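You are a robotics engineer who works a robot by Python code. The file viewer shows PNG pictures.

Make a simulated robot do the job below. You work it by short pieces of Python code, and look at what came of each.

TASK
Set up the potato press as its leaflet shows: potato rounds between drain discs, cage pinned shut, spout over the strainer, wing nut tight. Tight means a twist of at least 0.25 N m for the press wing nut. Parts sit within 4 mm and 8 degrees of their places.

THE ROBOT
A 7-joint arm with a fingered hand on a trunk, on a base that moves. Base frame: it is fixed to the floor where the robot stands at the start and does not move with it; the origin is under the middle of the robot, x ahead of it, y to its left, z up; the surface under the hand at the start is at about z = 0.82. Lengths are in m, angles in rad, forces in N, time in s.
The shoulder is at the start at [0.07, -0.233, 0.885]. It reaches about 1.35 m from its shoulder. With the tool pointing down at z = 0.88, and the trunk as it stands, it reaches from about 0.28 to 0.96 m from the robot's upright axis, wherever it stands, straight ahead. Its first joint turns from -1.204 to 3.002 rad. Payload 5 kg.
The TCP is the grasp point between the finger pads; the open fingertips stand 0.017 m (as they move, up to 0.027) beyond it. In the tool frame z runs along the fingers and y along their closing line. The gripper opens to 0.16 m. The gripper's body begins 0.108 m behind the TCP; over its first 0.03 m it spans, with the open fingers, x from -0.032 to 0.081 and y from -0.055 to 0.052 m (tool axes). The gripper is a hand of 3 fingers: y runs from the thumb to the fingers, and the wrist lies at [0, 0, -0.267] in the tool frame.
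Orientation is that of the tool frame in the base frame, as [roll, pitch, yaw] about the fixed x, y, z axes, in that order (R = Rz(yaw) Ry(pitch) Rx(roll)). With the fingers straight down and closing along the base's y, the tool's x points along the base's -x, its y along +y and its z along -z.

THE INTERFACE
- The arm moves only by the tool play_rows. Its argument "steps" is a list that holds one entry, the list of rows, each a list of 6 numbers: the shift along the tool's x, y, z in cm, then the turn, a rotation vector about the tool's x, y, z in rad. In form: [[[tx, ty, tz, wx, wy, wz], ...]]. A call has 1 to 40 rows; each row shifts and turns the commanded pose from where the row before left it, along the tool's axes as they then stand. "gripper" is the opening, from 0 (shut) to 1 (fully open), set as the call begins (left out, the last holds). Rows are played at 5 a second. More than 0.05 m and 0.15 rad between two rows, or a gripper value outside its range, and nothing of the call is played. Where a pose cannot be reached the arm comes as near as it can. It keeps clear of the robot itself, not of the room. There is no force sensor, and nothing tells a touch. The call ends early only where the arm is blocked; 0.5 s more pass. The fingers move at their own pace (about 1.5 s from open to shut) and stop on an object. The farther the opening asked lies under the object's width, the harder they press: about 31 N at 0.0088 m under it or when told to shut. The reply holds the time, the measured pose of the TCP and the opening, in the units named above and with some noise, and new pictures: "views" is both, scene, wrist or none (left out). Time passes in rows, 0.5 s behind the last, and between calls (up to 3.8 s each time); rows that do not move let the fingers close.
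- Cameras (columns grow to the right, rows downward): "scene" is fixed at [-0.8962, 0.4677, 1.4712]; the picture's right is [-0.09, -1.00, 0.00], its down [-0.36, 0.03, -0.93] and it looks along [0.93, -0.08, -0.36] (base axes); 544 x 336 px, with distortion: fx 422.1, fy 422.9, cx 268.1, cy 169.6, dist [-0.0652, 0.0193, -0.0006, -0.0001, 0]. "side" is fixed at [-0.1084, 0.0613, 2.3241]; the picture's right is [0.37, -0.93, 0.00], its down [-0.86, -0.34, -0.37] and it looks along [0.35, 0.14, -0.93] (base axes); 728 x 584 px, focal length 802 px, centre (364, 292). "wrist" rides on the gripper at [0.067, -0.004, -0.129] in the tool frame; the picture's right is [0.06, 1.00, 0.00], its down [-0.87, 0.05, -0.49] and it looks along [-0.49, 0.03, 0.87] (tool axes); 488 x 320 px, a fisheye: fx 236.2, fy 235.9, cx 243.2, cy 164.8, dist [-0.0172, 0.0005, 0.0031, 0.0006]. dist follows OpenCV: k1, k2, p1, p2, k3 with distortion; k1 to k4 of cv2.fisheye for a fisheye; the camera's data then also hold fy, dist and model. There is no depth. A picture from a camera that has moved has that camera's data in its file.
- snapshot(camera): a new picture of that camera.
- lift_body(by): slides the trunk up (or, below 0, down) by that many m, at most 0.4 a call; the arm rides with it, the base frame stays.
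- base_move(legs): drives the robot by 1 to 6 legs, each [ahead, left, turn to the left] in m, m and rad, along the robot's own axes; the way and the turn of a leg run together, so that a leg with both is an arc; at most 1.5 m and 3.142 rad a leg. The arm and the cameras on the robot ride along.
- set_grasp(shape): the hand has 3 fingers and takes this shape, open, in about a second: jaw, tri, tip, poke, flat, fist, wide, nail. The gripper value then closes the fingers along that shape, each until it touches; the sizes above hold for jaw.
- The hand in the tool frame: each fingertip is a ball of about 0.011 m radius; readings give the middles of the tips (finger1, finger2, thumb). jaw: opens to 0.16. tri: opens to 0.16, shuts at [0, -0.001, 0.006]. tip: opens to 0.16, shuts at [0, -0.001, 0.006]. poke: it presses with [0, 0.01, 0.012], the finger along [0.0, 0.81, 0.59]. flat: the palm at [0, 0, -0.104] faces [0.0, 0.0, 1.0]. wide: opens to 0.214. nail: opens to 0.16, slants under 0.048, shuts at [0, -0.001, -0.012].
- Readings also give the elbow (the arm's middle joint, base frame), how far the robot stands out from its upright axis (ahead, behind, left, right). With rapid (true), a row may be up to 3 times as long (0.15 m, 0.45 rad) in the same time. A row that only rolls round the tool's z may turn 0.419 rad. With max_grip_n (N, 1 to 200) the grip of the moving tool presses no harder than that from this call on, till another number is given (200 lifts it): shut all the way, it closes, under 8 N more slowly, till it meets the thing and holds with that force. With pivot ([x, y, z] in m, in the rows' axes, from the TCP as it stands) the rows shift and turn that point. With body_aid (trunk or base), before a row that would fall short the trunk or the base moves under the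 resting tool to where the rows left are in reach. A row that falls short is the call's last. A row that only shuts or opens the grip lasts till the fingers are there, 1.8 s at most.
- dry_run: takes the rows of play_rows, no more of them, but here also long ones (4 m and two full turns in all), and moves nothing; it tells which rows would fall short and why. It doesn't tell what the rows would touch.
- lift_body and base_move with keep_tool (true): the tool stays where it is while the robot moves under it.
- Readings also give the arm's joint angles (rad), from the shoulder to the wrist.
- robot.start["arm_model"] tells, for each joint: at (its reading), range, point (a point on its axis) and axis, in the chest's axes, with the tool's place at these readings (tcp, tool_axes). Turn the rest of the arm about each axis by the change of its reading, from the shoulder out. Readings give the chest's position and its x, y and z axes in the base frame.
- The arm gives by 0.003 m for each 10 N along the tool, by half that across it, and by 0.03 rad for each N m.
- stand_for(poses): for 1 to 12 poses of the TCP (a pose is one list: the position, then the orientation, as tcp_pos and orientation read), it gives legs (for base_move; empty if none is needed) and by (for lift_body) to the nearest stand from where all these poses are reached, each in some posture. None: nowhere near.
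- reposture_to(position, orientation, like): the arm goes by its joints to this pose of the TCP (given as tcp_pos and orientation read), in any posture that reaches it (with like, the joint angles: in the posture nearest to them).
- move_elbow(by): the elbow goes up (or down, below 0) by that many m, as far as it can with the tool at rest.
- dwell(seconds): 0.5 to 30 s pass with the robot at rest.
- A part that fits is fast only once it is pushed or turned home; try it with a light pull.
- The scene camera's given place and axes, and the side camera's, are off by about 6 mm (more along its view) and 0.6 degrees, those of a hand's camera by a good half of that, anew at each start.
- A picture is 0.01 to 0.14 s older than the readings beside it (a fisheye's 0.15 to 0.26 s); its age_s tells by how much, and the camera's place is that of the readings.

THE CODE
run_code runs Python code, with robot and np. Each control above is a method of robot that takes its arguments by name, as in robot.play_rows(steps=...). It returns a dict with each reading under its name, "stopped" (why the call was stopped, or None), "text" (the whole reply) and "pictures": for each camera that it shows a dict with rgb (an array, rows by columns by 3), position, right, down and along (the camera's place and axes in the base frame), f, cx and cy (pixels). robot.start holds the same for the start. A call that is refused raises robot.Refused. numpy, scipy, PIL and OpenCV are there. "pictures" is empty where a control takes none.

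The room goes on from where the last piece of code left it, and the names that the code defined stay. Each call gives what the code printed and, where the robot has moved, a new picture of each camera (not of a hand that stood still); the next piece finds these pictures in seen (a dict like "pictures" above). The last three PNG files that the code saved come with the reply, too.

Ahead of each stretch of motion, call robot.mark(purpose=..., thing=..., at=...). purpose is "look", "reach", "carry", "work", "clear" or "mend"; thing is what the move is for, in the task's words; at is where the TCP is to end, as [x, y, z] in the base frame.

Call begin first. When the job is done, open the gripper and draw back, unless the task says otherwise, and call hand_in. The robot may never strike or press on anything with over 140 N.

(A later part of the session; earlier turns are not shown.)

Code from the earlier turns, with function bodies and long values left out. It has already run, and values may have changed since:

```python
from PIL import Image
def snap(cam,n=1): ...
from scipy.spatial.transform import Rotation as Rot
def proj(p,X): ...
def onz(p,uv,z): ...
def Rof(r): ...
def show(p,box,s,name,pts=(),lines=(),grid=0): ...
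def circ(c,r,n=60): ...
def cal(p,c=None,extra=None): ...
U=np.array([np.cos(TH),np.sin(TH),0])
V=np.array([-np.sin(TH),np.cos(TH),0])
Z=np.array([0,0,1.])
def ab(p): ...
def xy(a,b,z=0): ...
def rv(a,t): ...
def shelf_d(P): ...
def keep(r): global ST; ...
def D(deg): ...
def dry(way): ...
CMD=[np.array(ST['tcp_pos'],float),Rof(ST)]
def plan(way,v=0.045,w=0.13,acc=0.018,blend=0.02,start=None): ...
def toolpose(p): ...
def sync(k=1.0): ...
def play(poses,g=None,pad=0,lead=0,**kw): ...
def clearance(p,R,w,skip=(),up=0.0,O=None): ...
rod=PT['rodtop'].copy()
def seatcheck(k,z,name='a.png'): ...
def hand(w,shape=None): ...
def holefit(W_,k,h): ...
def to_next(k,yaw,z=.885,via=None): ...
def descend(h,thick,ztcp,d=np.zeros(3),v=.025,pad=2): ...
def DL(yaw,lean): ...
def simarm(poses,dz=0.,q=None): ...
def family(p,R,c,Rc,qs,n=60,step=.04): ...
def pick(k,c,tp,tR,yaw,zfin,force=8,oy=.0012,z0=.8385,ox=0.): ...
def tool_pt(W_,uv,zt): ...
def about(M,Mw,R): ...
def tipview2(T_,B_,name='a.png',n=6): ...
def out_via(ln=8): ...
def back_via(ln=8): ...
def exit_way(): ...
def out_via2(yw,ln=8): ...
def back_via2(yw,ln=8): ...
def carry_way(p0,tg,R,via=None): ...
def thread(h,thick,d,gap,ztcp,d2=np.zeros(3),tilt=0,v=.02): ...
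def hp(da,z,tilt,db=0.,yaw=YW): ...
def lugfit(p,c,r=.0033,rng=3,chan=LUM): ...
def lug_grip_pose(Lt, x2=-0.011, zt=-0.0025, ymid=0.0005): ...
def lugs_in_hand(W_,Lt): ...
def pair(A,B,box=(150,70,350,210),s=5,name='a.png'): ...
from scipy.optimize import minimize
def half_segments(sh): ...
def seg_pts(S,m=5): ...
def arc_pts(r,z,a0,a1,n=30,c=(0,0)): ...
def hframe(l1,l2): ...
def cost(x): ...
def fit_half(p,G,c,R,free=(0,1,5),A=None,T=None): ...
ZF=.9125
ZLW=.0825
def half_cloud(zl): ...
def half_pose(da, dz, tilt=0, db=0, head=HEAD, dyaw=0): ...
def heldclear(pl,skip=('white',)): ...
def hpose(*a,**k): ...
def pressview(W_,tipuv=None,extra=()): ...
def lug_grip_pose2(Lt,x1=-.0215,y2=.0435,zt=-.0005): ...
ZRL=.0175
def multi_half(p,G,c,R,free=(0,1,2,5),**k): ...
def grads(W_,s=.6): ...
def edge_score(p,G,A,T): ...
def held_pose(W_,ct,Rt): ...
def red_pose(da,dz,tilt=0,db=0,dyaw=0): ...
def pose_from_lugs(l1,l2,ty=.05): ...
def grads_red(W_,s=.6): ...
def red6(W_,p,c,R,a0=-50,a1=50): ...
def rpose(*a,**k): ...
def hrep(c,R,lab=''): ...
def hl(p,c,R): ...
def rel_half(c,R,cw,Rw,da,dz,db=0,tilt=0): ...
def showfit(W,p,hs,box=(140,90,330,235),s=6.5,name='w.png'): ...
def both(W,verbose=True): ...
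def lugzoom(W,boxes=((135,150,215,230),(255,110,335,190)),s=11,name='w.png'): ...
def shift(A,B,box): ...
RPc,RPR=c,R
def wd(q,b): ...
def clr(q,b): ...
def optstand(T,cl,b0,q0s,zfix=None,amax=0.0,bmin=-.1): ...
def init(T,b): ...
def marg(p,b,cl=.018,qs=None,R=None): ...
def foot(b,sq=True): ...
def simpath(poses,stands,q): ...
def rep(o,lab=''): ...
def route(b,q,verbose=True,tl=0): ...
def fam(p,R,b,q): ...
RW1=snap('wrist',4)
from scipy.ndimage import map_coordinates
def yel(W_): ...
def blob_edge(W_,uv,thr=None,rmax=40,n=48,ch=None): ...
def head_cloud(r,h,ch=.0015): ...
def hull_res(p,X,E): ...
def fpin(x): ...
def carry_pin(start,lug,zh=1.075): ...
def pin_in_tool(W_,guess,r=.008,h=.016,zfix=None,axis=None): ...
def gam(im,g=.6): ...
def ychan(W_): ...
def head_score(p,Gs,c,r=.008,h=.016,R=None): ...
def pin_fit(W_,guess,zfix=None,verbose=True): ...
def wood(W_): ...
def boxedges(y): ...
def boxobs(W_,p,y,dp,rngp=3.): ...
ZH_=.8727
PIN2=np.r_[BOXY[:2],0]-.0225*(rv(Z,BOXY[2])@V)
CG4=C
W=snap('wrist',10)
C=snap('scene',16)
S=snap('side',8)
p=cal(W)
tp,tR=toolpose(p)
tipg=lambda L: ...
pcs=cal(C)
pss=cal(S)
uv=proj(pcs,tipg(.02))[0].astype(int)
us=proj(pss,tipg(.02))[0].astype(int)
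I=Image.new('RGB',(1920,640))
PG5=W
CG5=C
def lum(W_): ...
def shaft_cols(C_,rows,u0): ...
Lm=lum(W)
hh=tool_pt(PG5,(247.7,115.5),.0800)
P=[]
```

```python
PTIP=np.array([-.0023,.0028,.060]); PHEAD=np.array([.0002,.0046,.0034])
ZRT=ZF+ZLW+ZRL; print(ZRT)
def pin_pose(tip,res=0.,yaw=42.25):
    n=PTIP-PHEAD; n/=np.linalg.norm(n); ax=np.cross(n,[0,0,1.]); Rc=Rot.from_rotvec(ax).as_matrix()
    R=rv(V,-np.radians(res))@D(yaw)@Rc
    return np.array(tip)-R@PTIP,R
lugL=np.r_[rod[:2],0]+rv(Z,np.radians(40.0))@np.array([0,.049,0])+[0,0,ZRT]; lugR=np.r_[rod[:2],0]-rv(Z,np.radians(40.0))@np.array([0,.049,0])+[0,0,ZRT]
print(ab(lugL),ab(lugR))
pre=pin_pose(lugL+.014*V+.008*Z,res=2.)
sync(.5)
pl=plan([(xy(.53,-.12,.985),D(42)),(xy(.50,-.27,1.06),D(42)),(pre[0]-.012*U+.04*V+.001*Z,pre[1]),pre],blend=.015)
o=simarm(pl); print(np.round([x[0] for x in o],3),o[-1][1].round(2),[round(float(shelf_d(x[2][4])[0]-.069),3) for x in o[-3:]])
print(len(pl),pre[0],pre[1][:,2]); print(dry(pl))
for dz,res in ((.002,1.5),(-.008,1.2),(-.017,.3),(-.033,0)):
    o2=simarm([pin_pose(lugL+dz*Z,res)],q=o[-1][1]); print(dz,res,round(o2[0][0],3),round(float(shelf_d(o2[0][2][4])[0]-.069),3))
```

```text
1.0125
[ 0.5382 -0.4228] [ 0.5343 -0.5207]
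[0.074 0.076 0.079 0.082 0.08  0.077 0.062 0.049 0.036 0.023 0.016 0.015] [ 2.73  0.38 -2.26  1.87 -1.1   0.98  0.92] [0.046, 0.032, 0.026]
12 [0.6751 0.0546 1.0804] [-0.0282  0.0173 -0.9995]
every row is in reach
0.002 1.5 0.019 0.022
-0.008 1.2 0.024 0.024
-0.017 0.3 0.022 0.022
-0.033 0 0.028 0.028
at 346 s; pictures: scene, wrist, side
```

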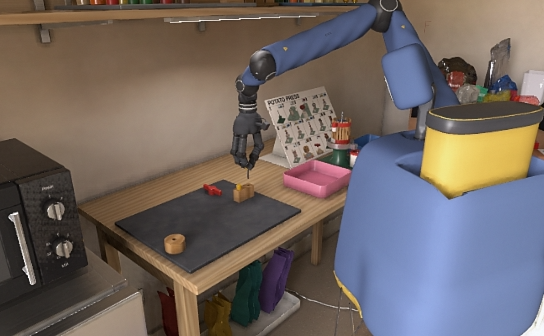

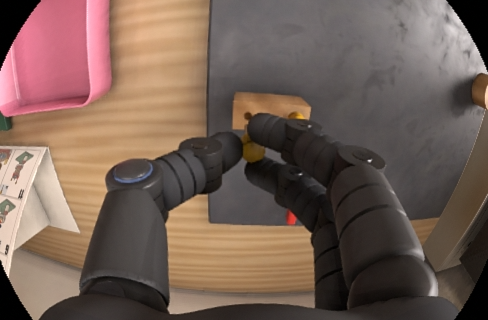

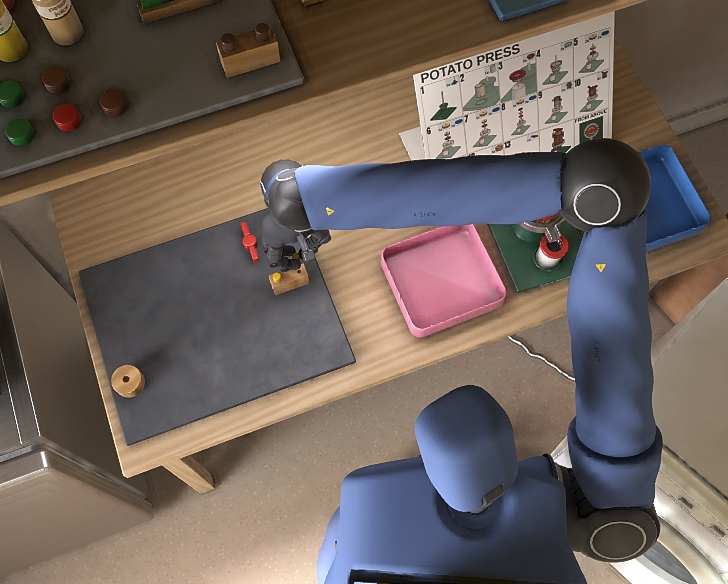

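```python
mid=(pre[0]-.024*U+.045*V,pre[1])
pl=plan([(xy(.53,-.12,.985),D(42)),(xy(.505,-.27,1.06),D(42)),mid],blend=.015)
o=simarm(pl); print(o[-1][1].round(3))
robot.mark(purpose='carry',thing='cage pin',at=[float(v) for v in pin_pose(lugL-.033*Z)[0]])
r=play(pl)
pl=plan([pre],v=.025,acc=.012); o=simarm(pl); print(np.round([x[0] for x in o],3),[round(float(shelf_d(x[2][4])[0]-.069),3) for x in o])
if min(x[0] for x in o)>.011 and abs(ST['tcp_pos'][2]-mid[0][2])<.004: r=play(pl,pad=2)
W=snap('wrist',10); C=snap('scene',12)
p=cal(W); tp,tR=toolpose(p); pcs=cal(C); uv=proj(pcs,lugL)[0].astype(int)
I=Image.new('RGB',(1800,900)); I.paste(gam(show(W,(190,80,280,170),10,None,pts=proj(p,[lugL,tp+tR@PTIP]))),(0,0)); I.paste(show(C,(uv[0]-15,uv[1]-25,uv[0]+30,uv[1]+20),20,None,pts=proj(pcs,[lugL,tp+tR@PTIP])),(900,0)); I.save('w.png')
```

```text
[ 2.736  0.389 -2.179  1.94  -1.084  0.976  1.034]
t 348.3 tcp [0.6276, 0.0703, 1.0826] ab [ 0.5118 -0.3699] yaw 42.38 lean [-0.0336  0.0175] w 0.001 stopped None q [2.697, 0.405, -2.121, 1.932, -1.157, 0.958, 1.011] shelf 0.024 chest tilt [0.0041, -0.0018]
   rows 11 err mm (a,b,z) [-0.6 -1.4  2.2] rot mrad [3.8 3.8 1.4]
[0.024 0.02  0.016 0.015] [0.047, 0.038, 0.028, 0.023]
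t 349.6 tcp [0.6773, 0.0526, 1.0798] ab [ 0.5367 -0.4165] yaw 42.38 lean [-0.0323  0.0146] w 0.001 stopped None q [2.69, 0.4, -2.203, 1.864, -1.175, 0.953, 0.894] shelf 0.015 chest tilt [0.0041, -0.0018]
   rows 6 err mm (a,b,z) [ 0.3 -3.  -0.6] rot mrad [0.8 4.8 1.5]
at 350 s; pictures: scene, wrist, side, w.png
```

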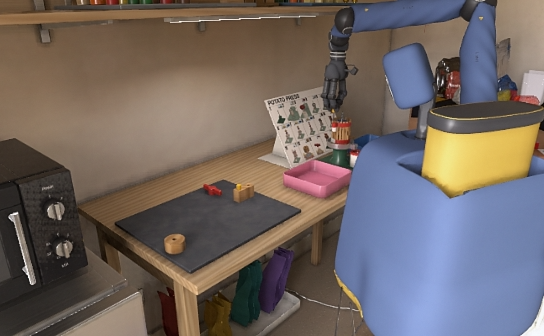

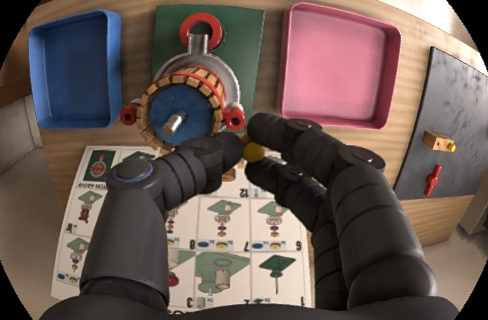

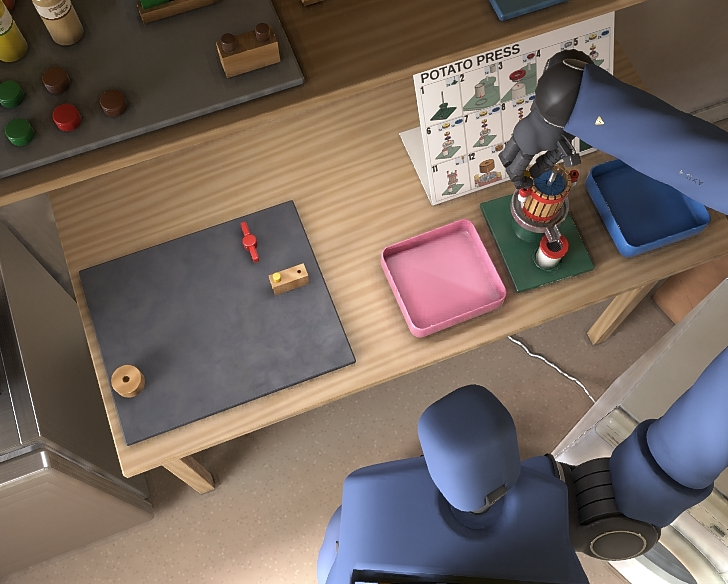

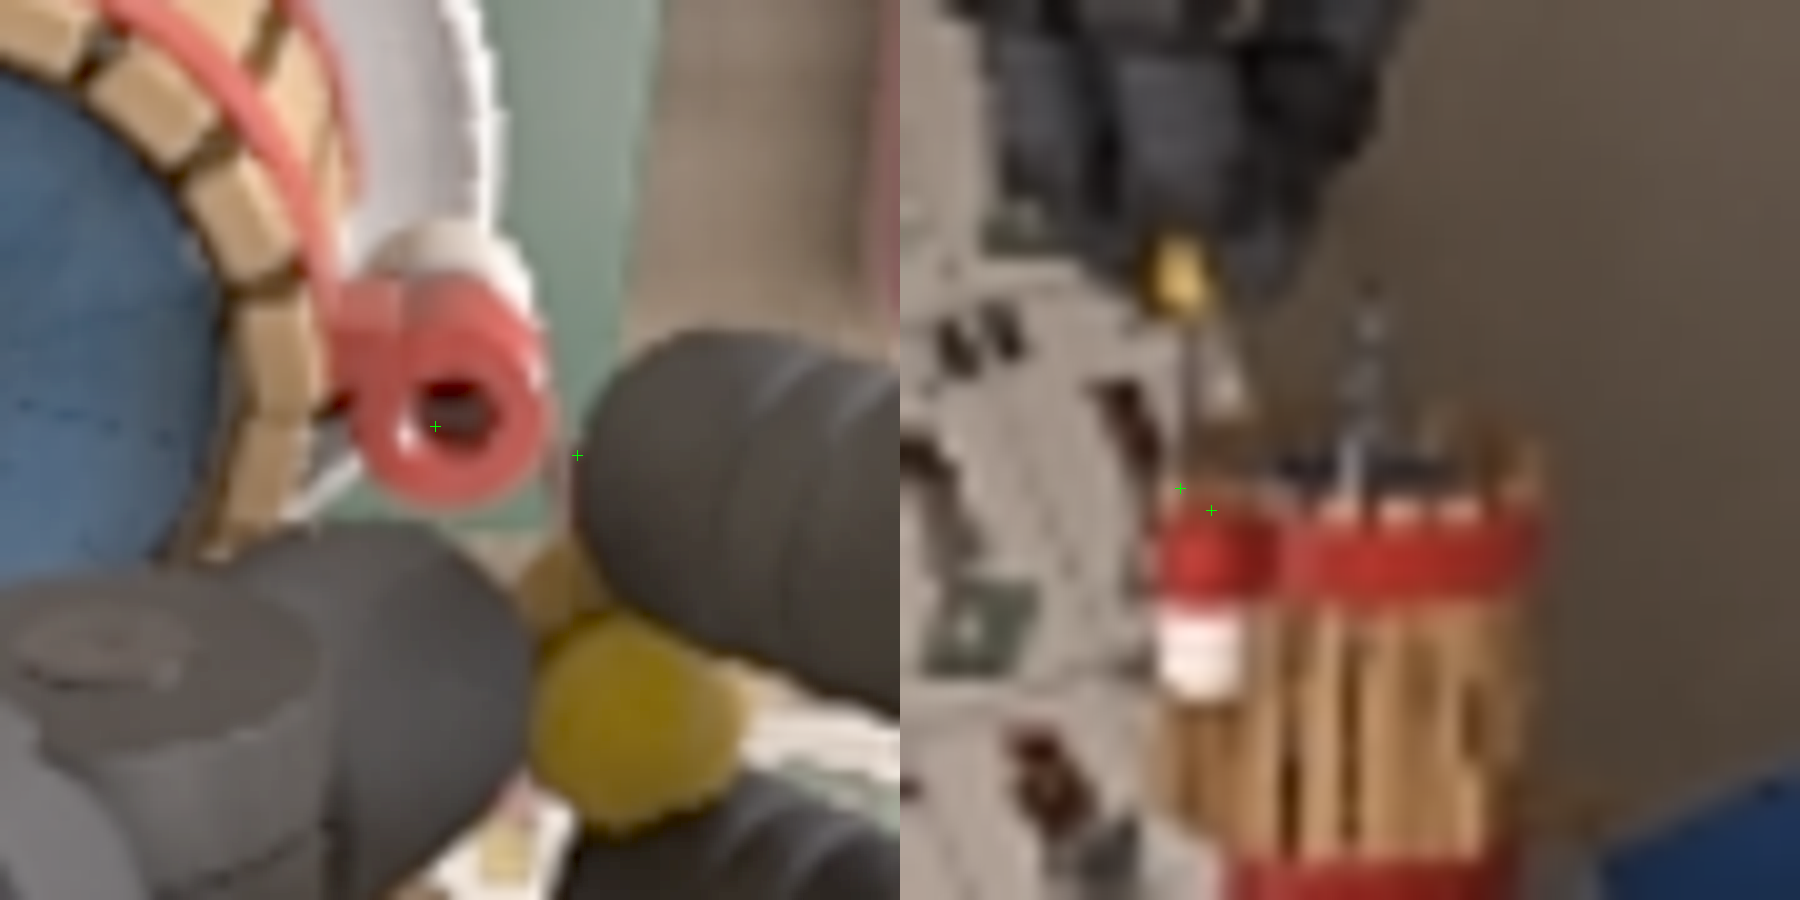

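```python
PH0=W
for b in [(240,140,264,162)]: print('head shift px',shift(PG5,W,b))
G=grads(W); c,R,sc=fit_half(p,G,np.r_[rod[:2],ZF+ZLW],RPR@np.eye(3) if False else rv(Z,np.radians(220)),(0,1,2,5)); hrep(c,R,'red'); print(sc)
cw,Rw,sw=fit_half(p,G,np.r_[rod[:2],ZF+ZLW],rv(Z,np.radians(40)),(0,1,2,5)); hrep(cw,Rw,'white'); print(sw)
def circ_score(p,Ch,c,r,t0=0,t1=360,n=48):
    t=np.radians(np.linspace(t0,t1,n,endpoint=False)); e=np.c_[np.cos(t),np.sin(t),0*t]; dr=.0007
    A=proj(p,c+e*(r-dr)); B=proj(p,c+e*(r+dr)); g=lambda B:map_coordinates(Ch,[B[:,1],B[:,0]],order=3,prefilter=False)
    return np.mean(g(A)-g(B))
def redch(W_):
    f=W_['f32']; return (f[...,0]-f[...,1])
Ch=redch(W); Lm=lum(W); ims=[]
for lug,rng_ in ((lugL,(-40,200)),(lugR,(-140,100))):
    s=minimize(lambda y:-circ_score(p,Ch,lug+np.r_[y[:2],0]/1000,.009,*rng_)+.5*circ_score(p,Ch,lug+np.r_[y[:2],0]/1000,.0036),[0,0],method='Nelder-Mead',options=dict(initial_simplex=np.array([[0,0],[1,0],[0,1.]])))
    cc=lug+np.r_[s.x,0]/1000; print(ab(cc),proj(p,cc),s.fun); u,v=proj(p,cc)[0].astype(int)
    ims.append(gam(show(W,(u-20,v-24,u+20,v+16),20,None,lines=[proj(p,circ(cc,.009)),proj(p,circ(cc,.0038)),proj(p,circ(cc-Z*.0345,.009))])))
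    if lug is lugL: cL=cc
    else: cR=cc
print(np.linalg.norm(cL-cR))
I=Image.new('RGB',(1600,800)); I.paste(ims[1],(0,0)); I.paste(ims[0],(800,0)); I.save('w.png')
```

```text
head shift px (array([ 0.91, -0.27], dtype=float32), 0.86)
red centre-rod mm [-0.8  0.8  1.7] head 40.19 axis ab [0. 0.]
0.4799511244840153
white centre-rod mm [-1.3  0.1  1.5] head 39.13 axis ab [0. 0.]
0.2819840358276612
[ 0.5366 -0.4213] [[234.8627 120.4842]] -61.29811668791929
[ 0.534  -0.5204] [[127.4315 116.066 ]] -28.764013745795914
0.0991066689849418
at 350 s; pictures: w.png
```

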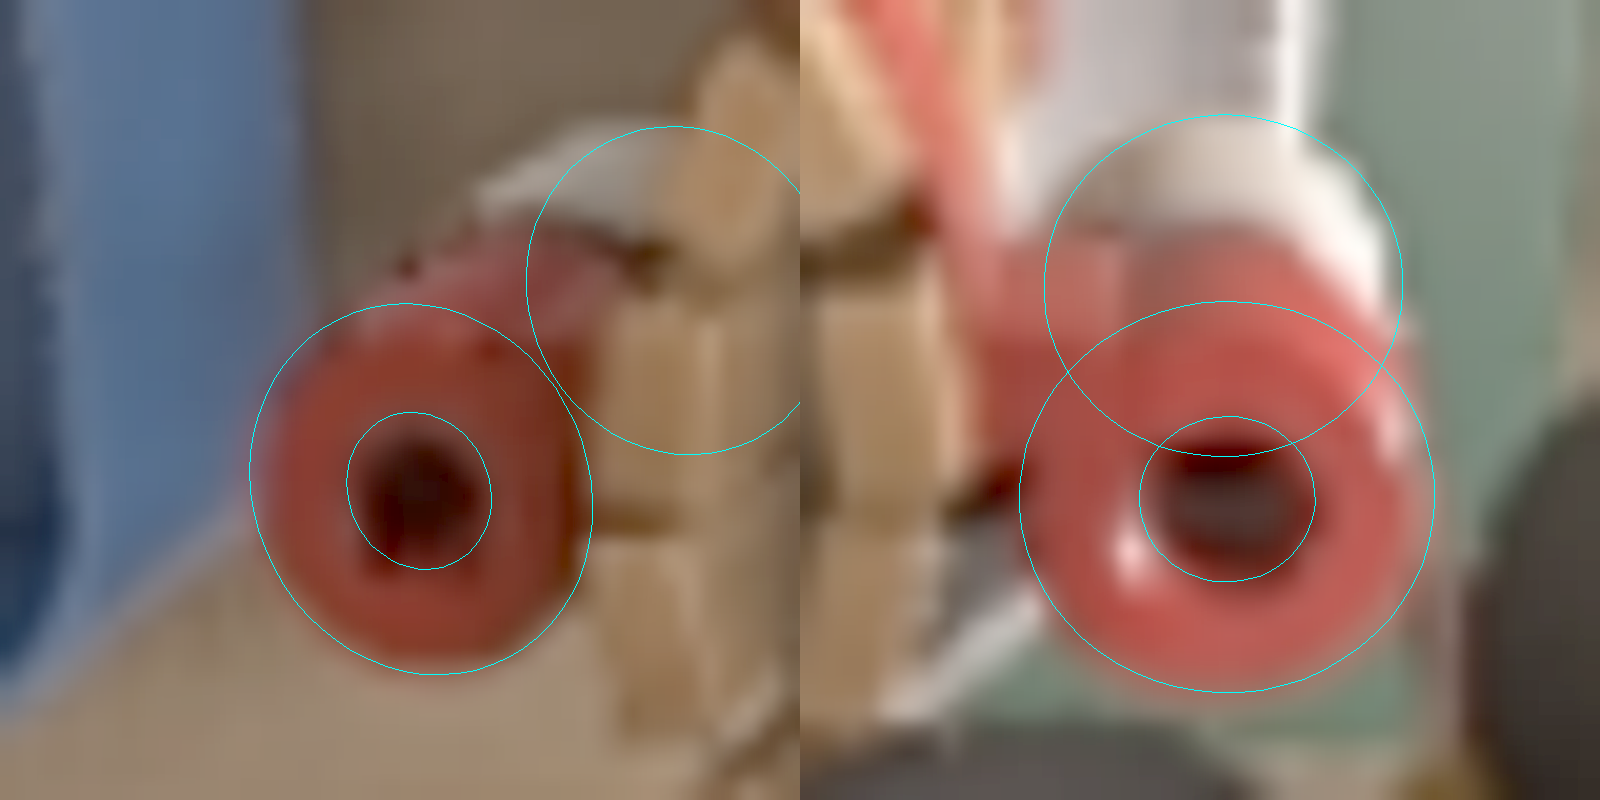

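```python
I=Image.new('RGB',(1800,1000))
for i,W_ in enumerate((PG5,PH0)):
    I.paste(gam(show(W_,(234,114,270,164),20,None,grid=5),.55),(900*i,0))
I.save('w.png')
print(lum(PH0)[118:138,240:252].round(0).astype(int))
print((PH0['f32'][118:138,240:252,0]-PH0['f32'][118:138,240:252,1]).round(0).astype(int))
```

```text
[[ 76  74  86 143 115  85  82  86  87  76  57  32]
 [ 70  75  76  96 101  96  85  86  82  61  37  29]
 [ 62  77  77  79  98 101  86  85  69  46  29  29]
 [ 57  78  79  80  97 100  85  82  54  33  27  30]
 [ 60  78  79  81  95  96  84  78  44  26  27  29]
 [ 72  78  79  84  91  91  84  78  44  25  27  28]
 [ 78  80  80  85  81  78  75  55  33  24  26  27]
 [ 80  80  82  89  74  68  70  37  24  24  25  26]
 [ 80  82  86  91  68  62  67  29  20  23  24  26]
 [ 81  86  90  84  61  57  66  28  20  23  23  24]
 [ 86  89  86  82  65  60  61  26  19  21  22  22]
 [ 86  86  83  82  69  63  60  26  18  20  21  21]
 [ 84  82  82  82  73  68  62  26  17  19  20  21]
 [ 80  80  81  80  75  72  65  26  16  18  19  20]
 [ 76  77  80  80  79  75  63  24  14  16  17  18]
 [ 90  91  95  95  85  74  60  31  17  14  16  17]
 [ 98 100 105  96  77  63  55  38  21  13  14  15]
 [ 99 101 100  82  59  49  49  42  25  14  12  14]
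 [ 97  93  80  56  47  45  46  40  30  20  12  14]
 [ 85  82  59  48  45  44  43  37  35  26  13  13]]
[[ 98 101  94  75  44  13  -8 -16 -16 -13  -7  -2]
 [ 91 101  99  84  57  24  -3 -14 -14  -9  -3   2]
 [ 86 100 103  95  71  36   4 -11 -11  -5   0   4]
 [ 83 100 106 100  78  42   9  -8  -8  -2   2   4]
 [ 85 101 107 100  76  42  11  -3  -3   1   4   5]
 [ 92 104 107  96  69  37  14   3   2   3   5   5]
 [ 99 107 104  88  60  33  17   9   6   5   5   5]
 [104 106  97  76  49  30  20  13   8   5   5   5]
 [105  99  82  57  36  26  22  14   8   5   4   4]
 [ 95  81  57  33  21  22  21  15   8   5   4   4]
 [ 72  50  26   9   8  17  20  15   8   5   4   4]
 [ 38  17  -1  -8   0  13  20  15   8   5   4   4]
 [  6  -7 -16 -15  -5  11  19  15   8   5   4   4]
 [-12 -17 -19 -15  -4  11  19  16   8   4   4   4]
 [-12 -13 -14 -10   0  14  20  16   9   4   4   4]
 [  1   0  -1   1   7  16  21  17  10   6   4   4]
 [ 13  13  12  12  15  19  22  18  12   7   4   4]
 [ 19  20  21  21  22  22  22  19  13   8   5   4]
 [ 20  22  24  24  24  24  22  19  14  10   6   4]
 [ 18  21  24  25  24  23  22  19  16  11   7   4]]
at 350 s; pictures: w.png
```

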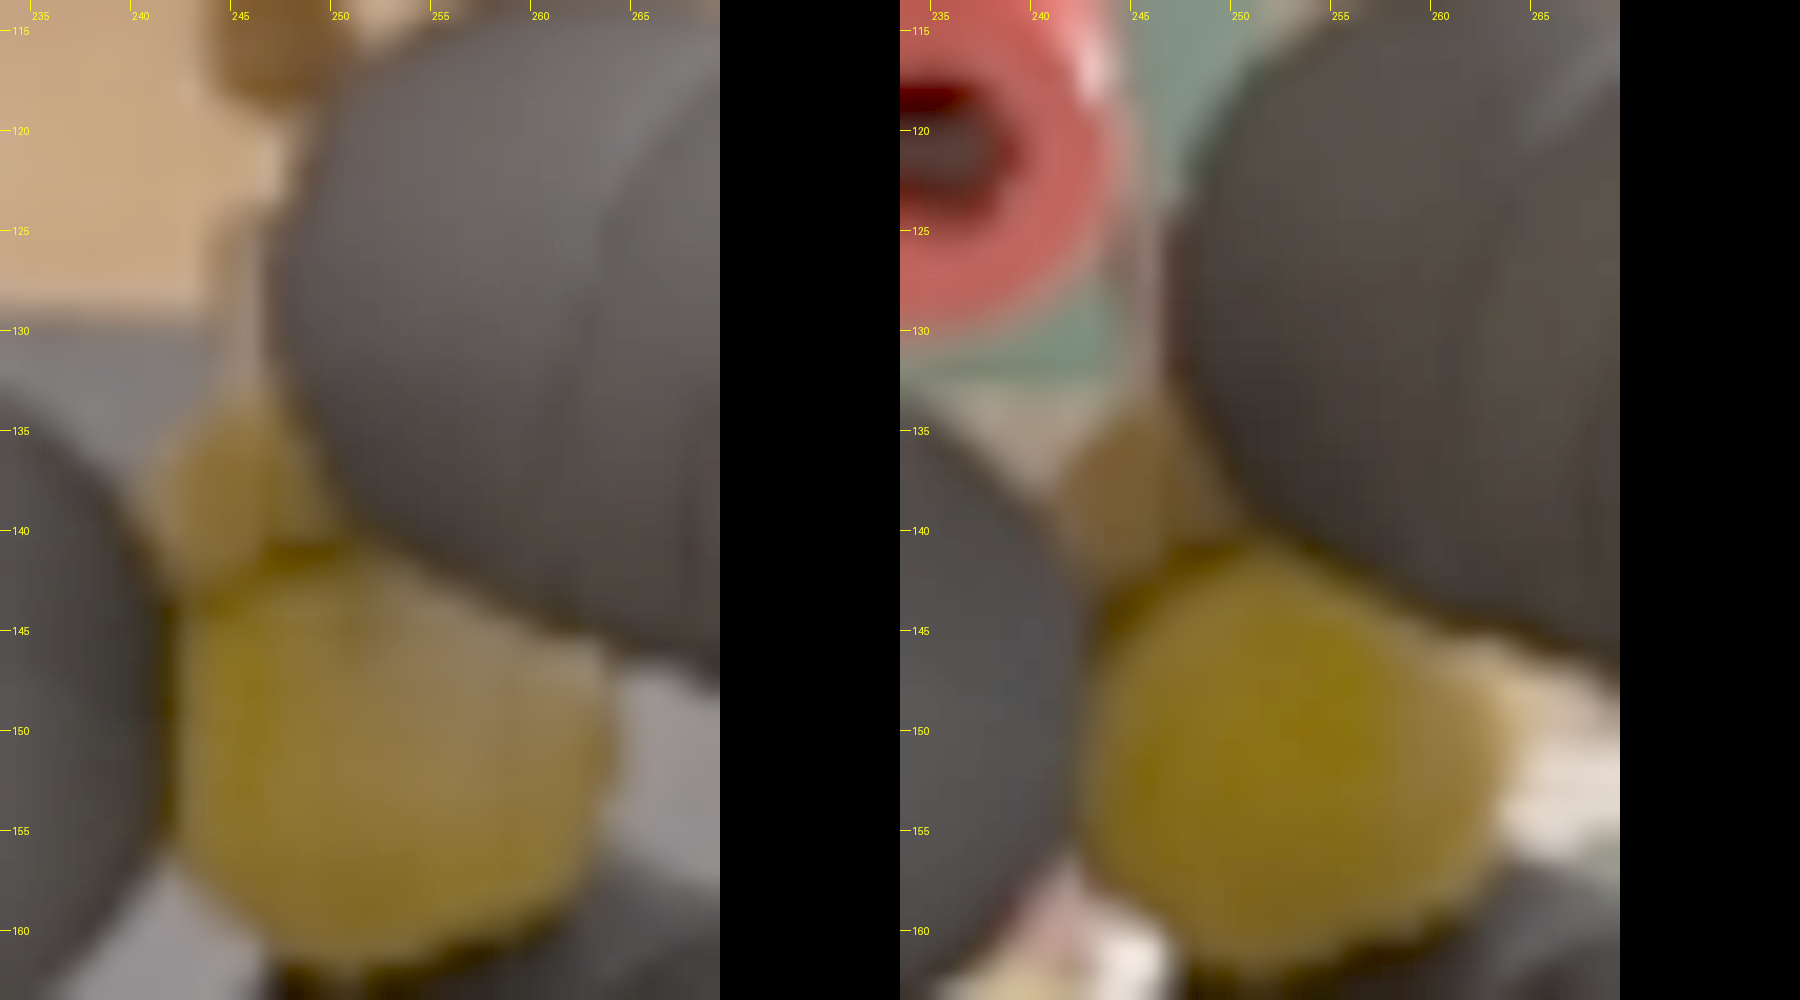

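```python
hole=np.ravel(onz(p,np.array([234.9,121.2]),1.0140)); tip=tp+tR@PTIP
print('hole-tip',(1000*np.r_[ab(hole-tip),(hole-tip)[2]]).round(1))
def pin_move(d,dres=0.,base=None):
    # shift the tip by d, tilting the pin about its tip by dres degrees (top toward the robot)
    p0,R0=CMD if base is None else base; t=p0+R0@PTIP+d; R=rv(V,-np.radians(dres))@R0; return t-R@PTIP,R
d=hole-tip+Z*.003
pl=[pin_move(d*[.55,.55,.2],-.2),pin_move(d,-.5)]
o=simarm(pl); print([round(x[0],3) for x in o],[round(float(shelf_d(x[2][4])[0]-.069),3) for x in o])
r=play(pl,pad=2)
def lug_from(W_,zt_guess,lugs=(lugL,lugR)):
    p=cal(W_); G=grads(W_); c,R,sc=fit_half(p,G,np.r_[rod[:2],ZF+ZLW+.001],rv(Z,np.radians(220)),(0,1,2,5)); hrep(c,R,'red'); return p,c,R
p0_,c0_,R0_=lug_from(PH0,0); offL=R0_.T@(np.ravel(onz(p0_,np.array([234.9,121.2]),c0_[2]+ZRL))-c0_); print('lug in half frame',offL.round(4))
W=snap('wrist',10); p,c,R=lug_from(W,0); tp,tR=toolpose(p); hole=c+R@offL; tip=tp+tR@PTIP
print('hole-tip',(1000*np.r_[ab(hole-tip),(hole-tip)[2]]).round(1))
C=snap('scene',12); pcs=cal(C)
I=Image.new('RGB',(1800,900)); I.paste(gam(show(W,(225,100,270,145),20,None,pts=proj(p,[hole,tip]),lines=[proj(p,circ(hole,.0086))])),(0,0)); I.paste(show(C,(uv[0]-12,uv[1]-20,uv[0]+18,uv[1]+10),30,None),(900,0)); I.save('w.png')
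```

```text
hole-tip [ -1.1 -10.4  -5.6]
[np.float64(0.015), np.float64(0.016)] [0.022, 0.021]
t 350.9 tcp [0.6824, 0.0451, 1.0753] ab [ 0.5354 -0.4254] yaw 42.38 lean [-0.0407  0.0164] w 0.0011 stopped None q [2.686, 0.408, -2.215, 1.861, -1.18, 0.955, 0.873] shelf 0.019 chest tilt [0.0043, -0.0019]
   rows 4 err mm (a,b,z) [-0.4 -1.5 -2.5] rot mrad [7.8 1.1 1.3]
red centre-rod mm [-0.7  0.6  1.2] head 40.12 axis ab [0. 0.]
lug in half frame [ 0.0005 -0.0499  0.0175]
red centre-rod mm [-1.8  1.9  2.5] head 40.56 axis ab [0. 0.]
hole-tip [-1.   0.7 -1.3]
at 351 s; pictures: scene, wrist, side, w.png
```

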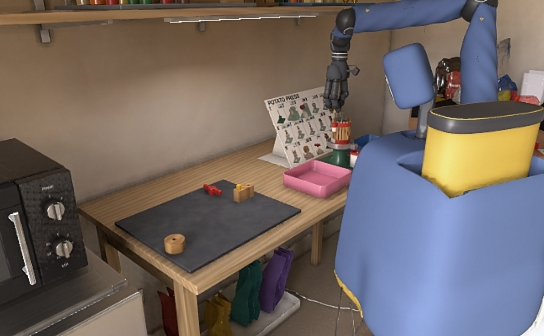

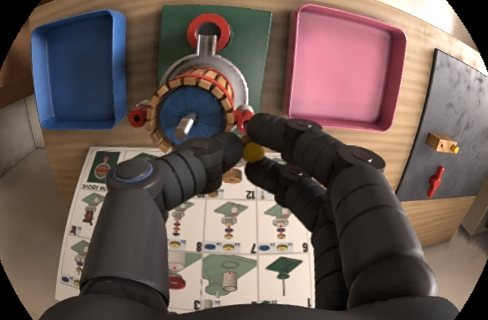

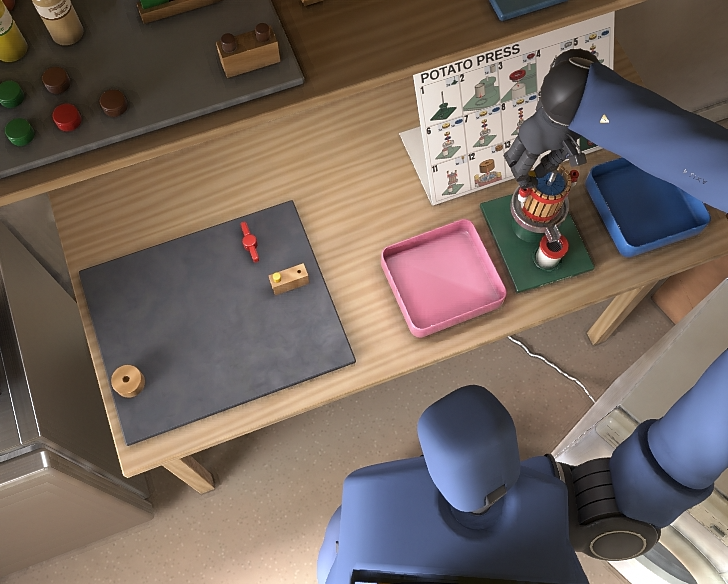

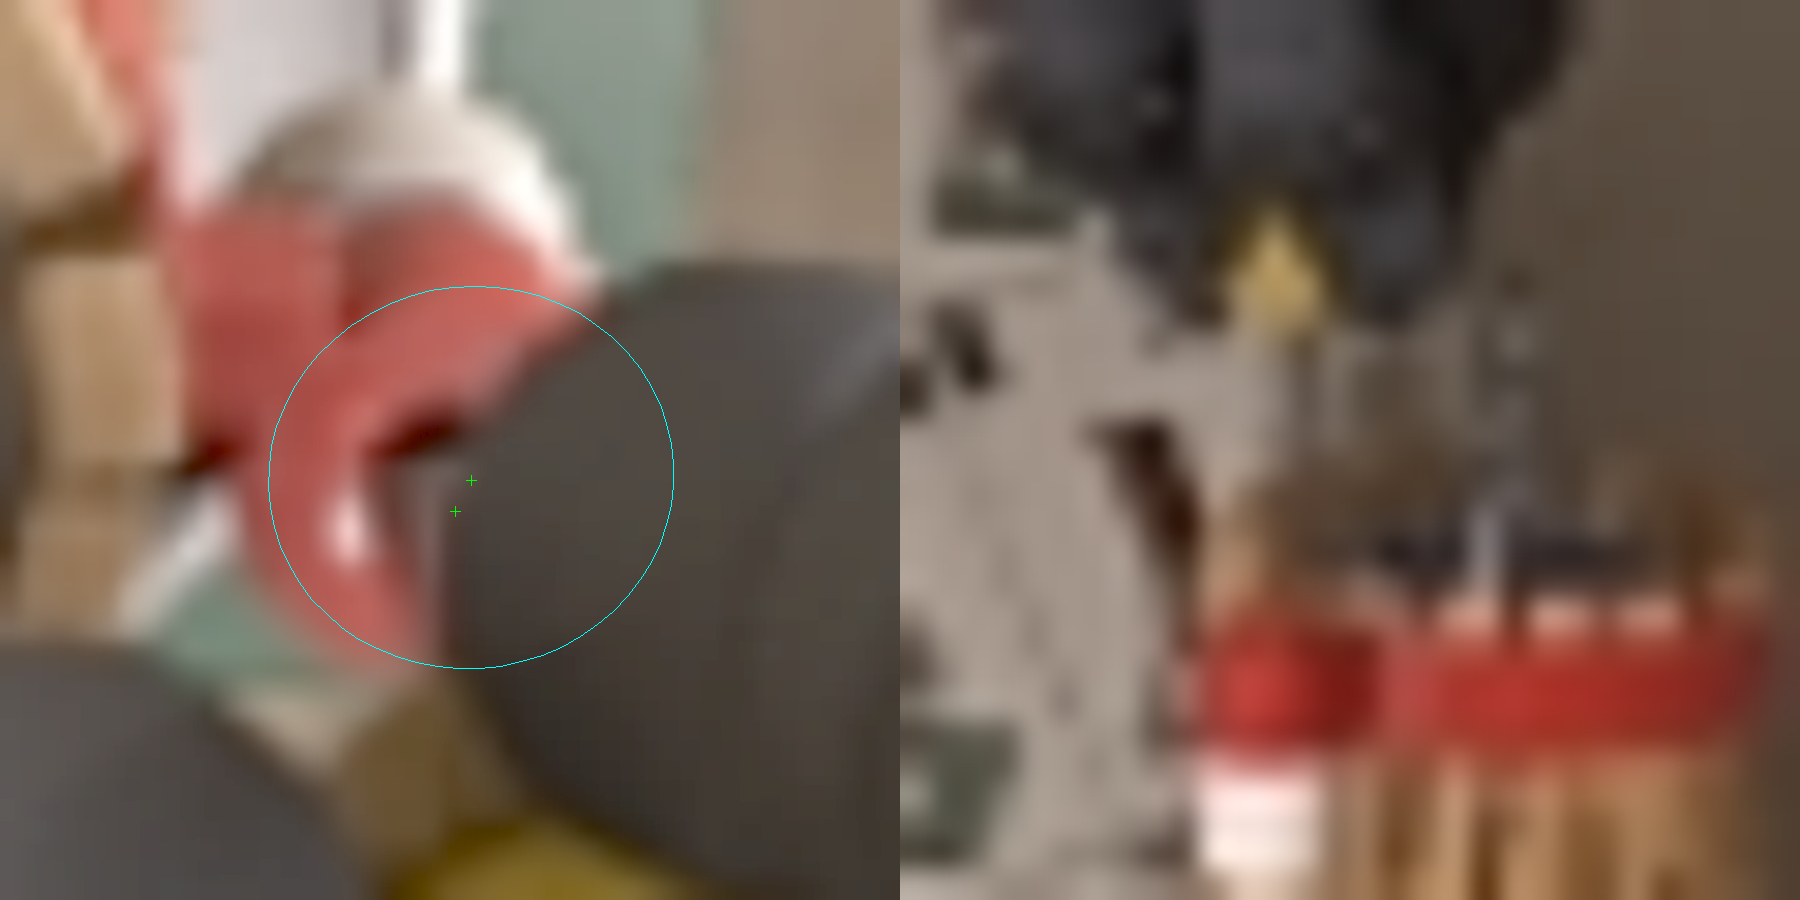

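```python
PH1=W
robot.mark(purpose='work',thing='cage pin',at=[float(v) for v in CMD[0]-Z*.035])
pl=[pin_move(-Z*z-V*.0002,dr) for z,dr in ((.003,0),(.007,-.2),(.012,-.5))]
o=simarm(pl); print([round(x[0],3) for x in o])
r=play(pl,pad=2)
def cageview(W_,C_=None,name='w.png',box=(215,95,275,165)):
    p=cal(W_); G=grads(W_); tp,tR=toolpose(p)
    c,R,sc=fit_half(p,G,np.r_[rod[:2],ZF+ZLW+.001],rv(Z,np.radians(220)),(0,1,2,5)); hrep(c,R,'red')
    cw,Rw,sw=fit_half(p,G,c,R@rv(Z,np.pi),(0,1,5)); hrep(cw,Rw,'white')
    I=Image.new('RGB',(1700,900)); I.paste(gam(show(W_,box,12.8,None)),(0,0))
    if C_ is not None:
        uv=proj(cal(C_),np.r_[rod[:2],1.0])[0].astype(int); I.paste(show(C_,(uv[0]-22,uv[1]-22,uv[0]+23,uv[1]+23),20,None),(800,0))
    I.save(name)
W=snap('wrist',8); C=snap('scene',8); cageview(W,C)
```

```text
[np.float64(0.019), np.float64(0.021), np.float64(0.021)]
t 351.9 tcp [0.6822, 0.0451, 1.065] ab [ 0.5353 -0.4253] yaw 42.38 lean [-0.0426  0.0066] w 0.0011 stopped None q [2.67, 0.408, -2.213, 1.871, -1.176, 0.939, 0.883] shelf 0.023 chest tilt [0.0042, -0.0018]
   rows 5 err mm (a,b,z) [-1.1 -1.2 -0.8] rot mrad [1.8 0.4 1.4]
red centre-rod mm [-1.2  0.6  0.1] head 40.58 axis ab [0. 0.]
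white centre-rod mm [-3.  -0.5  0.1] head 41.71 axis ab [0. 0.]
at 352 s; pictures: scene, wrist, side, w.png
```

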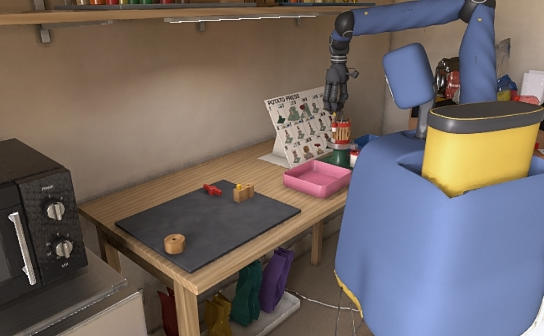

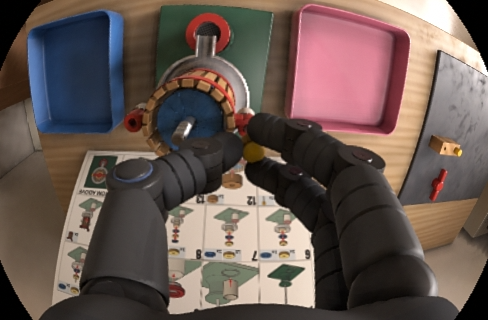

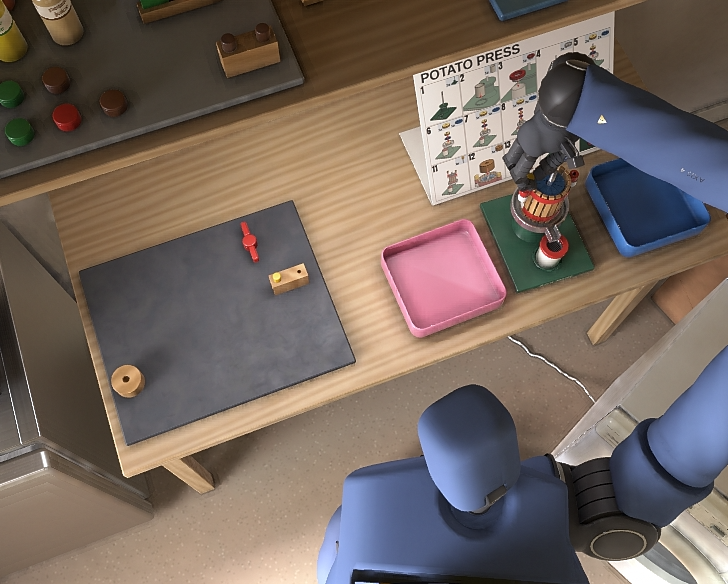

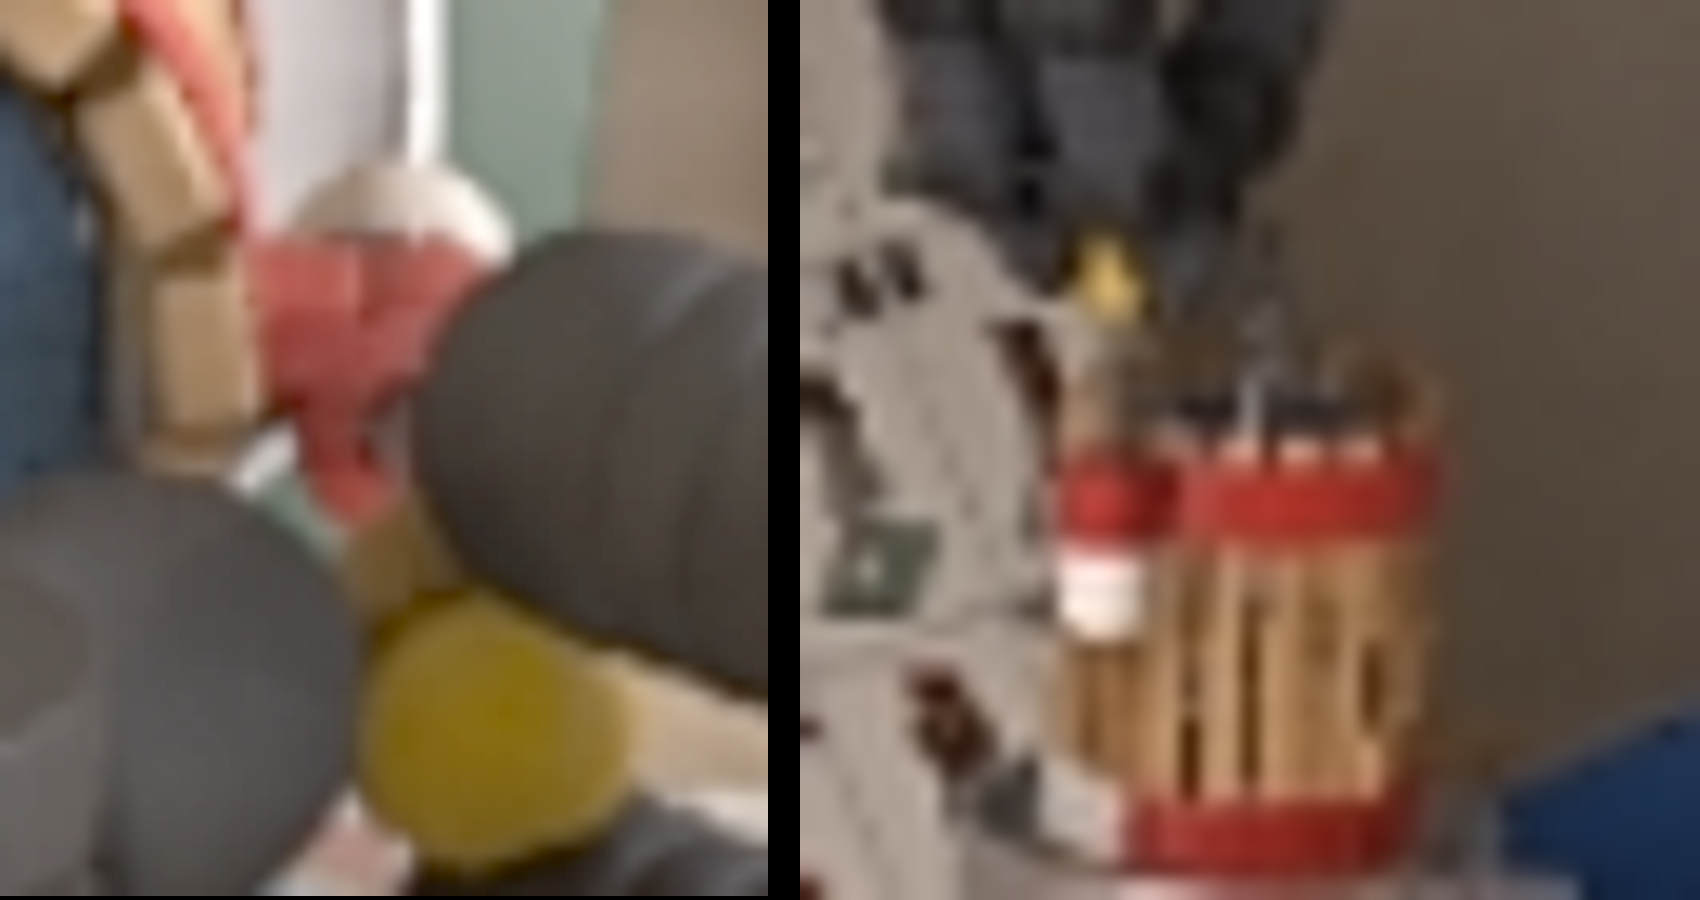

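```python
PH2=W
pl=[pin_move(-Z*z-U*.0004-V*.0002,dr) for z,dr in ((.004,-.2),(.008,-.4),(.012,-.5),(.016,-.5))]
o=simarm(pl); print([round(x[0],3) for x in o])
r=play(pl,pad=2)
W=snap('wrist',8); C=snap('scene',8); cageview(W,C); print(ST['fingertips'])
```

```text
[np.float64(0.021), np.float64(0.022), np.float64(0.023), np.float64(0.025)]
t 353.5 tcp [0.6827, 0.0446, 1.0489] ab [ 0.5353 -0.426 ] yaw 42.43 lean [-0.0513  0.0013] w 0.0011 stopped None q [2.623, 0.429, -2.166, 1.88, -1.223, 0.908, 0.881] shelf 0.024 chest tilt [0.0043, -0.0018]
   rows 6 err mm (a,b,z) [-1.2 -1.7 -0.9] rot mrad [3.8 1.6 2.4]
red centre-rod mm [-0.8  0.7  1.3] head 41.73 axis ab [0. 0.]
white centre-rod mm [-0.6 -0.3  1.3] head 44.11 axis ab [0. 0.]
[[0.015, 0.0098, 0.0059], [-0.0152, 0.0106, 0.0059], [0.0002, -0.0124, 0.0049]]
at 354 s; pictures: scene, wrist, side, w.png
```

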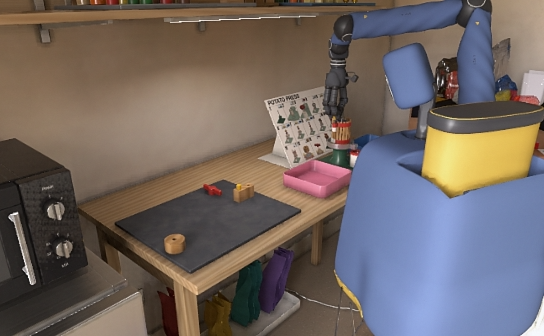

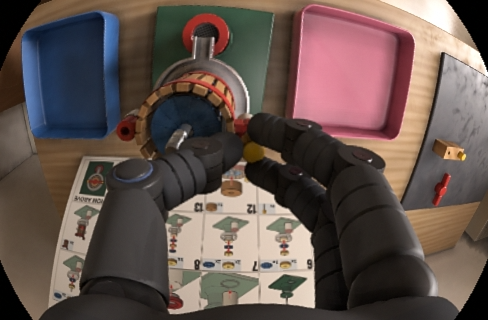

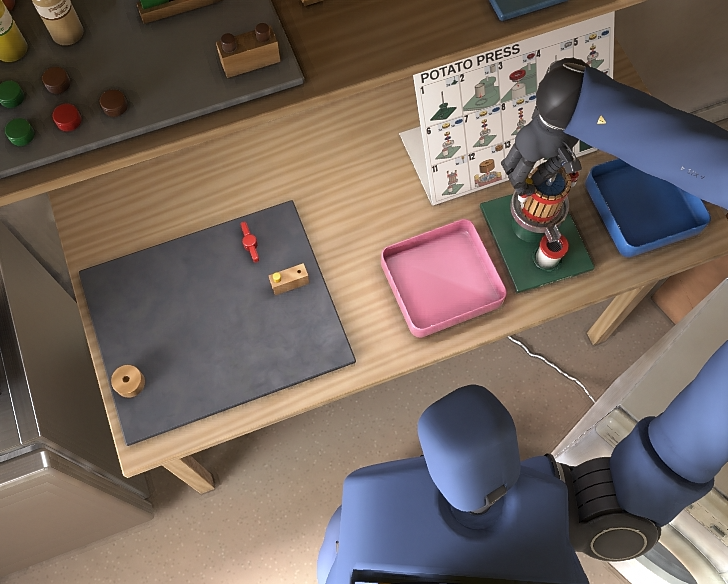

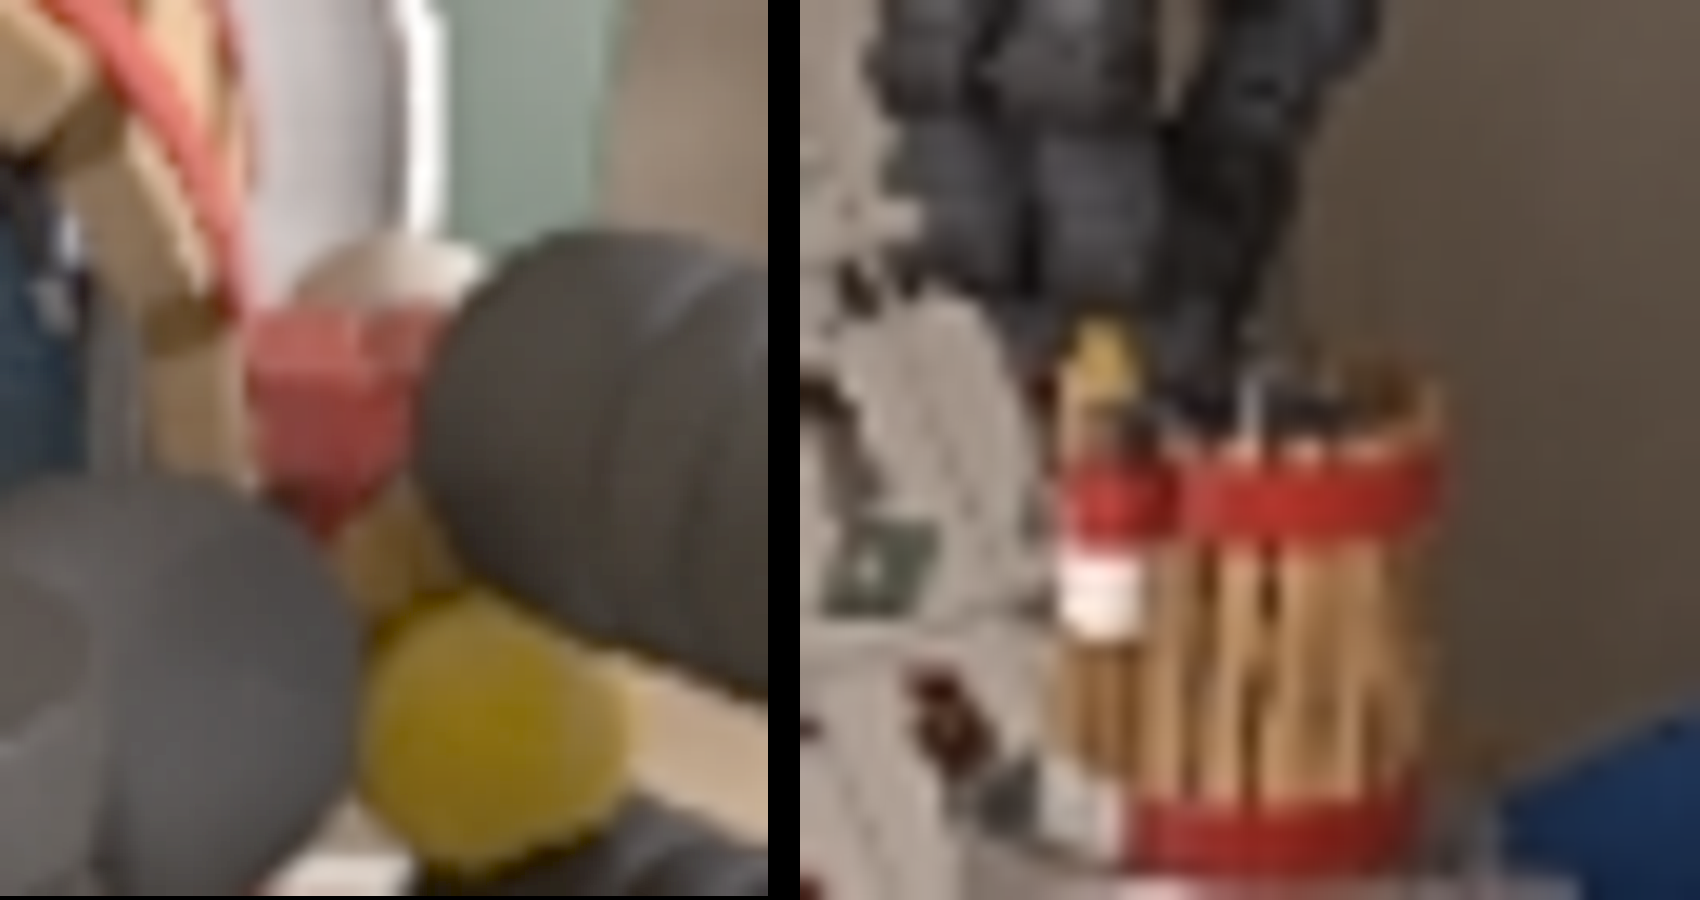

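```python
PH3=W
cur=(np.array(ST['tcp_pos']),Rof(ST))
for dz in (0,.006,.009):
    print(dz,[ (w,clearance(cur[0]-Z*dz,cur[1],w,skip=('whiteP','redP','stack')),clearance(cur[0]-Z*dz,cur[1],w,skip=('rod',))) for w in (0,.008,.014)])
pl=[pin_move(-Z*z+U*.0002) for z in (.003,.006)]
r=play(pl)
robot.mark(purpose='clear',thing='cage pin',at=[float(v) for v in CMD[0]+Z*.012])
r=play([],g=.009,pad=2); print(ST['fingertips'])
W=snap('wrist',8); C=snap('scene',8); cageview(W,C)
```

```text
0 [(0, (0.0094, 'rod'), (0.0152, 'whiteP')), (0.008, (0.0065, 'rod'), (0.0151, 'whiteP')), (0.014, (0.0041, 'rod'), (0.0153, 'whiteP'))]
0.006 [(0, (0.0061, 'rod'), (0.0093, 'whiteP')), (0.008, (0.0033, 'rod'), (0.0092, 'whiteP')), (0.014, (0.001, 'rod'), (0.0095, 'whiteP'))]
0.009 [(0, (0.0045, 'rod'), (0.0063, 'whiteP')), (0.008, (0.0017, 'rod'), (0.0062, 'whiteP')), (0.014, (-0.0004, 'rod'), (0.0066, 'whiteP'))]
t 354.2 tcp [0.6829, 0.0459, 1.0423] ab [ 0.5364 -0.4252] yaw 42.49 lean [-0.0534  0.0007] w 0.0011 stopped None q [2.613, 0.431, -2.162, 1.888, -1.216, 0.897, 0.892] shelf 0.026 chest tilt [0.0045, -0.0018]
   rows 2 err mm (a,b,z) [-0.3 -0.8 -1.5] rot mrad [4.8 3.6 3.3]
t 355.3 tcp [0.6828, 0.0459, 1.0425] ab [ 0.5363 -0.4251] yaw 42.43 lean [-0.0506  0.002 ] w 0.0103 stopped None q [2.613, 0.433, -2.162, 1.888, -1.216, 0.897, 0.892] shelf 0.026 chest tilt [0.0043, -0.0018]
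   rows 2 err mm (a,b,z) [-0.4 -0.8 -1.3] rot mrad [3.8 0.6 2.4]
[[0.015, 0.0159, 0.0061], [-0.0143, 0.0147, 0.0063], [-0.0005, -0.0177, 0.0049]]
red centre-rod mm [-0.3  1.7  0.9] head 41.57 axis ab [0. 0.]
white centre-rod mm [2.4 1.9 0.9] head 36.33 axis ab [0. 0.]
at 355 s; pictures: scene, wrist, side, w.png
```

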